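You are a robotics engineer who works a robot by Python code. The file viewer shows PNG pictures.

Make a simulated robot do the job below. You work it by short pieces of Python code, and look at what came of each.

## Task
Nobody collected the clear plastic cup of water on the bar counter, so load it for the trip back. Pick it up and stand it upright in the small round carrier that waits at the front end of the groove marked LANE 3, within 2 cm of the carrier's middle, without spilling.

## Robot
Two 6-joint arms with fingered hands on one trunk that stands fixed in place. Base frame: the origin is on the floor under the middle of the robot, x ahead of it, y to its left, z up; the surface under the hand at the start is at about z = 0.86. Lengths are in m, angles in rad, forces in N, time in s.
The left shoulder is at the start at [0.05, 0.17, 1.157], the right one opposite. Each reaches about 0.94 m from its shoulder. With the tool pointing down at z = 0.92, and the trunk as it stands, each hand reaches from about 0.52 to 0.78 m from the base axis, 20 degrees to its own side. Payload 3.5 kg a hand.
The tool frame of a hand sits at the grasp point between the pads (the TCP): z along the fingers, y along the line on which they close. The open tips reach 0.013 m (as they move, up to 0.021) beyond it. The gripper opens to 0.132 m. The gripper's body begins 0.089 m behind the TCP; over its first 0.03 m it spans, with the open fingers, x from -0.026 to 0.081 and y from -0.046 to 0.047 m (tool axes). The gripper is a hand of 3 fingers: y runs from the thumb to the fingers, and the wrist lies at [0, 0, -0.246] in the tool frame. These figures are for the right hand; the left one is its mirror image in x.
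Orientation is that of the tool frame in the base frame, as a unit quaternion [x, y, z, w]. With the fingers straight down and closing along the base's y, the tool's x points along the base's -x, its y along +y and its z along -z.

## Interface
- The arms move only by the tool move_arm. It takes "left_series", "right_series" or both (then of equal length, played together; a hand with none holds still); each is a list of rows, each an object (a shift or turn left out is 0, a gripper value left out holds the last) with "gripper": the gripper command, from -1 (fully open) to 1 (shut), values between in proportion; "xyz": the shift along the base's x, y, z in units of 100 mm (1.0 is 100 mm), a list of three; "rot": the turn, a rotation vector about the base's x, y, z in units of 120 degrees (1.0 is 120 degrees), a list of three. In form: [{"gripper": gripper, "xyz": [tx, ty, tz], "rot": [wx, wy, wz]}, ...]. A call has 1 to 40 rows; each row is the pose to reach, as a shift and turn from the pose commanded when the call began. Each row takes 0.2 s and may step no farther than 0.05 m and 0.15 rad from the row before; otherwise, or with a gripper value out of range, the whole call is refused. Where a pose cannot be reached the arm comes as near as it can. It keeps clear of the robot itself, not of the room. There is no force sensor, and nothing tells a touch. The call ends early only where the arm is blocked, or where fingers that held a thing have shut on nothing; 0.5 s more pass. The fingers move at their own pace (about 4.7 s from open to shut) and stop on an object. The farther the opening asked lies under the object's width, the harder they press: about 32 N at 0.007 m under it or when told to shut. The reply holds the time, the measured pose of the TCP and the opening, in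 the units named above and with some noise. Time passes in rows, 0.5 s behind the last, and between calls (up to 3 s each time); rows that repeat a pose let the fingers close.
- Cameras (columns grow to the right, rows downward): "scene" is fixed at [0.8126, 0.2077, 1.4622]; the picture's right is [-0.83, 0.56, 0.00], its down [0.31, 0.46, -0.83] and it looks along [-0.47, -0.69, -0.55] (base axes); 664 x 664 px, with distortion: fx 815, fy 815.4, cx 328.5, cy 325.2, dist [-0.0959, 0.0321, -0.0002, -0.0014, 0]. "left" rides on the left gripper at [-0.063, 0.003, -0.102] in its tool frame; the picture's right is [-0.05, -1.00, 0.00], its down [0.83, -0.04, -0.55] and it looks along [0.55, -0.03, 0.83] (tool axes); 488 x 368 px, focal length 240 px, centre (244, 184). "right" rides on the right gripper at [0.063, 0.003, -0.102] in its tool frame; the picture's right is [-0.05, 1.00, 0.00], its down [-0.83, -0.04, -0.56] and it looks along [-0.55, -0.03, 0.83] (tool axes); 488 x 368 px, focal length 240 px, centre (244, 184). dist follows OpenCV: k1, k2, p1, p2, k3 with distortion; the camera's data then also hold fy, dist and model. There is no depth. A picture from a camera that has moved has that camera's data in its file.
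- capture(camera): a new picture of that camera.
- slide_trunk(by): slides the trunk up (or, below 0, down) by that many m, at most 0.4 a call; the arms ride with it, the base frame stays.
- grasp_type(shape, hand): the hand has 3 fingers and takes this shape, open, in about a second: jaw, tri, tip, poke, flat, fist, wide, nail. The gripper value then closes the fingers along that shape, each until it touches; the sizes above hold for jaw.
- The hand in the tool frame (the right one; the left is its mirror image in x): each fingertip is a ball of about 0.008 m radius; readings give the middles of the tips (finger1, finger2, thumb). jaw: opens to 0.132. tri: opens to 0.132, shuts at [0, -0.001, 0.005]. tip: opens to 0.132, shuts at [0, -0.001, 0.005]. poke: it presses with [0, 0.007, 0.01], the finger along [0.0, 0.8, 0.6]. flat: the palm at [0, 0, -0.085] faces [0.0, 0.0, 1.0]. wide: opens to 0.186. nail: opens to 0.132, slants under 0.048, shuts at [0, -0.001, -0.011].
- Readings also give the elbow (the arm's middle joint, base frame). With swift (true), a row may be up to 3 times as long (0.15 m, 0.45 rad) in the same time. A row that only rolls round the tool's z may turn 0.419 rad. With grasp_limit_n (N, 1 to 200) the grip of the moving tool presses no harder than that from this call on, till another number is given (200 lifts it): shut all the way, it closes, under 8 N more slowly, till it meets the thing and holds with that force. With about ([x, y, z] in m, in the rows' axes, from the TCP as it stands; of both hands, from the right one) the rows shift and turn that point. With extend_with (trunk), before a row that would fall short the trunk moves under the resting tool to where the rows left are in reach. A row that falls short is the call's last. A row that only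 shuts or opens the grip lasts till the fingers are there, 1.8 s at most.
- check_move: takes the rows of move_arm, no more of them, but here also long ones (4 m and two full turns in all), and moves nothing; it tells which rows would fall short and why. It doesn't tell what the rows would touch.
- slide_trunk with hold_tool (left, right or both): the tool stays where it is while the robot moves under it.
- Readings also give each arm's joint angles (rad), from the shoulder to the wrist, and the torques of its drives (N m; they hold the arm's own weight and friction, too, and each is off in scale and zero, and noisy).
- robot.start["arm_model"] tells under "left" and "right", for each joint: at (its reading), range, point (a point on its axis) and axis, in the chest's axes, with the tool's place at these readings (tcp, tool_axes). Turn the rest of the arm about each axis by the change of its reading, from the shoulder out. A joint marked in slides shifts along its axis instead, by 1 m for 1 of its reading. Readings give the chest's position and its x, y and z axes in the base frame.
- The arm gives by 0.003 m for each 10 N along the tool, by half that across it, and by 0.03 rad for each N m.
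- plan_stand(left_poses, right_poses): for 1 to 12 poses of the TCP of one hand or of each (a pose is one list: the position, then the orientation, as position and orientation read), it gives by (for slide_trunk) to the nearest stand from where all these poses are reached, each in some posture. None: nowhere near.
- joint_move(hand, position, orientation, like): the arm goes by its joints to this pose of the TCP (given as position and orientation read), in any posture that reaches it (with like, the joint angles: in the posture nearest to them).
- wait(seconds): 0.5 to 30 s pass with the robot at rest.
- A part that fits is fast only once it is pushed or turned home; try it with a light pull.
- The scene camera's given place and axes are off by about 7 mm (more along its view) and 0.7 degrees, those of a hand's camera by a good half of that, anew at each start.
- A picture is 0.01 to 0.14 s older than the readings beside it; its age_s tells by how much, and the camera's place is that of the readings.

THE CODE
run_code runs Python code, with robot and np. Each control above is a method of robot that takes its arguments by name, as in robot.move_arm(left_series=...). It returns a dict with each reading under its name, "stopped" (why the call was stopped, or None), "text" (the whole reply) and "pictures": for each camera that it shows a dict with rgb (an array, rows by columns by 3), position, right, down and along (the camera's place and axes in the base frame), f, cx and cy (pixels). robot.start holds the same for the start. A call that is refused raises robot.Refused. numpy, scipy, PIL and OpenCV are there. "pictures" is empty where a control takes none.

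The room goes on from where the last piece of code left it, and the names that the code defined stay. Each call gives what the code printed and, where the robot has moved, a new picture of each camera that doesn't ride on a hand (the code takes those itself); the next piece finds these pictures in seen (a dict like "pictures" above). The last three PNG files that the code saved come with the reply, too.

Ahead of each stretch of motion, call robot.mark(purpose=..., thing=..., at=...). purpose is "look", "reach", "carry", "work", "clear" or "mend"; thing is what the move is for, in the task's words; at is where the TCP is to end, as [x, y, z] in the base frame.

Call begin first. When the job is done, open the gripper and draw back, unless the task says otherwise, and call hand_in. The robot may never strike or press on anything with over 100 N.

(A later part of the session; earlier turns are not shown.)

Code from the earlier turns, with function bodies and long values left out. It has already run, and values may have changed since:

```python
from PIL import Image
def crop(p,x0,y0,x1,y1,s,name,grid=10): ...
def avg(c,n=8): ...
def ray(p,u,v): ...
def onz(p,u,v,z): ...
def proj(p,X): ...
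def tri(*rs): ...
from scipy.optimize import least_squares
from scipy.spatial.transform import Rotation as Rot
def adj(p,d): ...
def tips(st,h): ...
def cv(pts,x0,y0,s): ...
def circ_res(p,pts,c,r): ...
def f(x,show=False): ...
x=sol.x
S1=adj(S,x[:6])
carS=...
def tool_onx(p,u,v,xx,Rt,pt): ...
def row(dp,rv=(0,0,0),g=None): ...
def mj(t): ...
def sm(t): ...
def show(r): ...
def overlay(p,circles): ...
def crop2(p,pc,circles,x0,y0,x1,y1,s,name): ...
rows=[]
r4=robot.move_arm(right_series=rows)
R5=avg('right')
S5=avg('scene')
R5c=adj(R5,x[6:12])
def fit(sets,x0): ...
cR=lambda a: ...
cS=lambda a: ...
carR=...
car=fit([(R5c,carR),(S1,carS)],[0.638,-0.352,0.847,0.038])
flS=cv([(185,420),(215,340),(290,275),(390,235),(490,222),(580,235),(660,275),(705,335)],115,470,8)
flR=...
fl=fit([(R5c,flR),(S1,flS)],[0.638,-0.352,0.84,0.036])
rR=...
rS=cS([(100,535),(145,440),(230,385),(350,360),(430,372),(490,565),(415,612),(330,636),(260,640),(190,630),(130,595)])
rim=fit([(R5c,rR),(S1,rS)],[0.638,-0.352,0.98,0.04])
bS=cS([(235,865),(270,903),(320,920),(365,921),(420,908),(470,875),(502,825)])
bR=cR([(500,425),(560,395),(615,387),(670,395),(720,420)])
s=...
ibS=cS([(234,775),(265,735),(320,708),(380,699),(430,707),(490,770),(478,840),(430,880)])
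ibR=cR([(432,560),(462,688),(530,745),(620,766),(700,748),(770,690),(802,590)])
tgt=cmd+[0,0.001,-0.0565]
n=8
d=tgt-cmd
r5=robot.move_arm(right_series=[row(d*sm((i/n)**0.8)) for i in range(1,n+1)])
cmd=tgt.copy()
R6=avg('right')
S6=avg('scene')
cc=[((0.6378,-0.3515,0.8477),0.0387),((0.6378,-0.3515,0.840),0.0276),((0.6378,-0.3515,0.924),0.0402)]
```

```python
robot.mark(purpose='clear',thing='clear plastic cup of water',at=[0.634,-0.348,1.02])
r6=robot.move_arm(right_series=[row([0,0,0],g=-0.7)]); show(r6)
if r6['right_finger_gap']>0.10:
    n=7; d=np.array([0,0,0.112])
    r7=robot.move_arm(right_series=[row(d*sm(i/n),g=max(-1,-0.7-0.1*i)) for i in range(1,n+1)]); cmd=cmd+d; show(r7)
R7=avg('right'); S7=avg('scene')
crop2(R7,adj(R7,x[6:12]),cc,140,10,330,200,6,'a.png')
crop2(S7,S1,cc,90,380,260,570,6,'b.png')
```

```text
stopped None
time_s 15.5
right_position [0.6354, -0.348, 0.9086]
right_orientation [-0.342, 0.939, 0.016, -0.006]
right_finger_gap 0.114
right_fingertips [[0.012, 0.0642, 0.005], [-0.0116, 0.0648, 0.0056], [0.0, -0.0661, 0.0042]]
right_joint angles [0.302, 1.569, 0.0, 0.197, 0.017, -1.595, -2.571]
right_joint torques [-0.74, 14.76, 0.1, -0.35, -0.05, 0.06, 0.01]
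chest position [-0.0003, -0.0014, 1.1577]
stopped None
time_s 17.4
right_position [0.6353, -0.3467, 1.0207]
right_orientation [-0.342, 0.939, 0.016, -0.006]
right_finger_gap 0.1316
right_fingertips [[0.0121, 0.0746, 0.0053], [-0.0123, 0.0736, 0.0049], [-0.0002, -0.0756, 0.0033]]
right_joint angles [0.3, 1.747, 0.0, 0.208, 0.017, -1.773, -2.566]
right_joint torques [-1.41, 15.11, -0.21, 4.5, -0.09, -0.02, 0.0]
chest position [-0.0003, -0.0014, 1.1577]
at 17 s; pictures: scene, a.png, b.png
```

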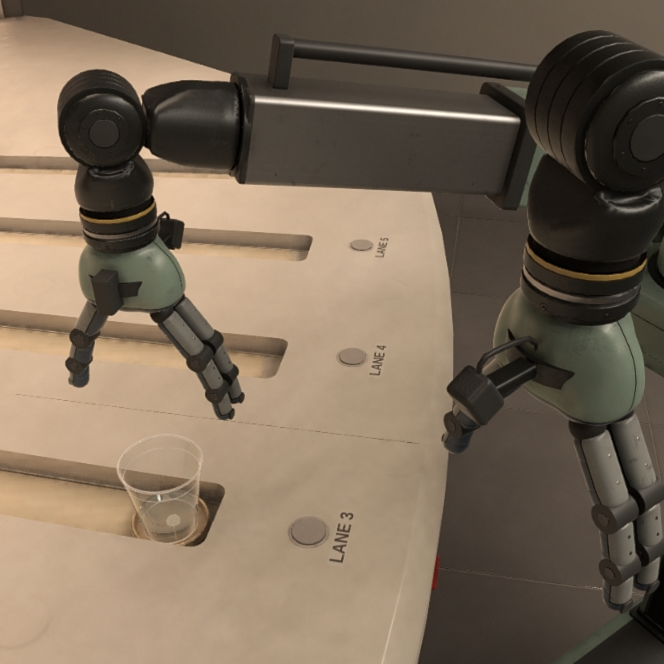

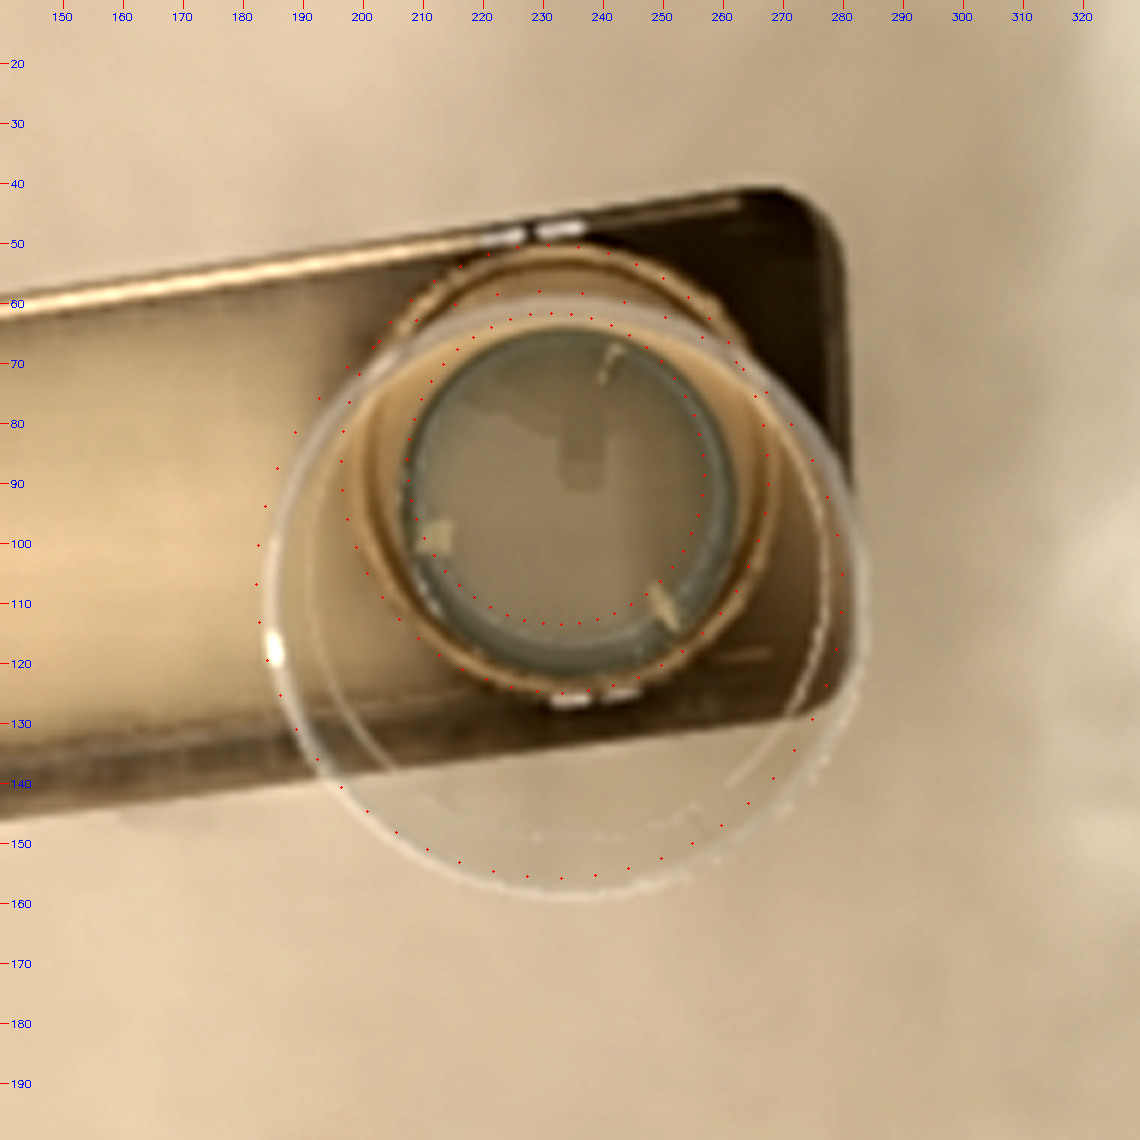

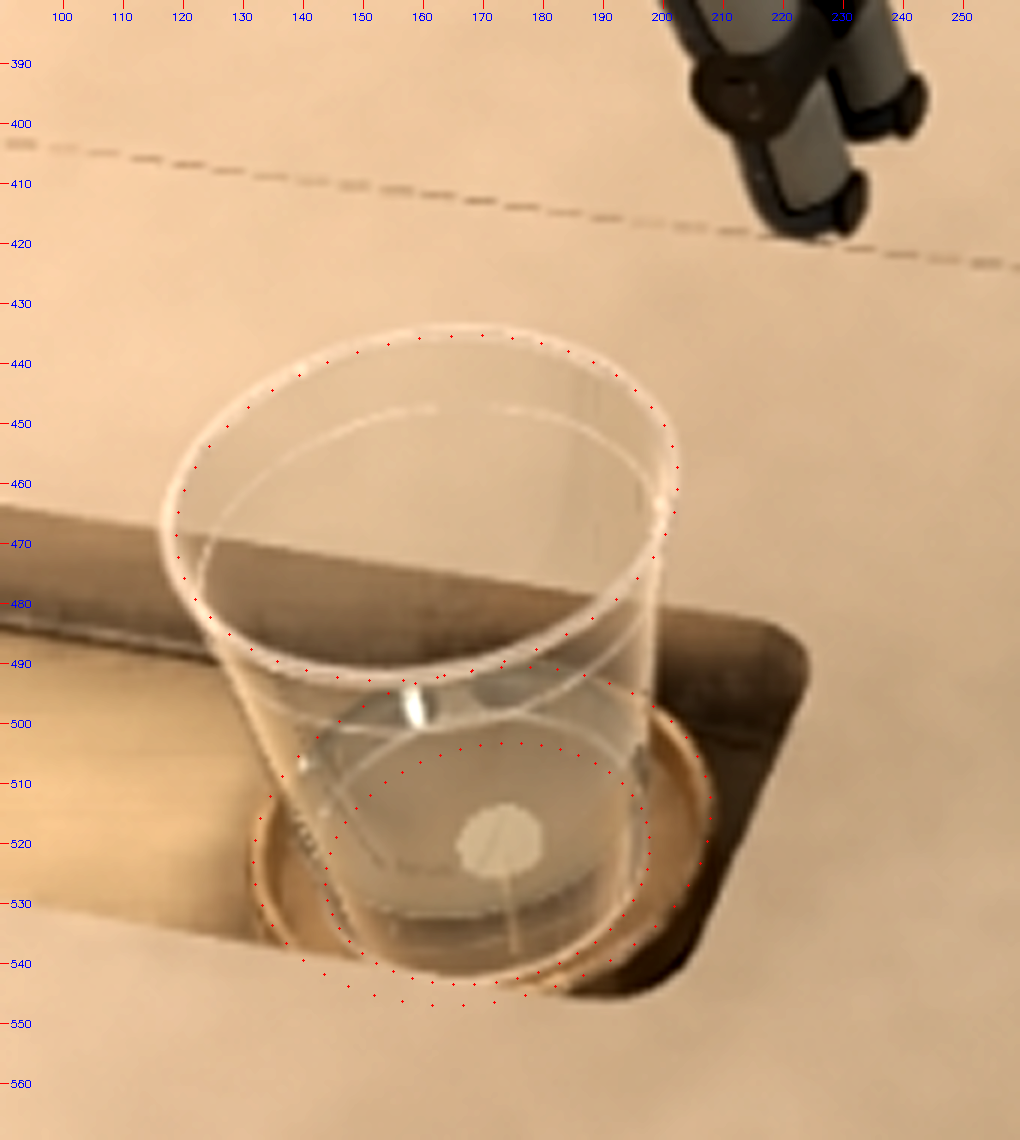

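Request:
hand_in()

```text
Handed in.
```

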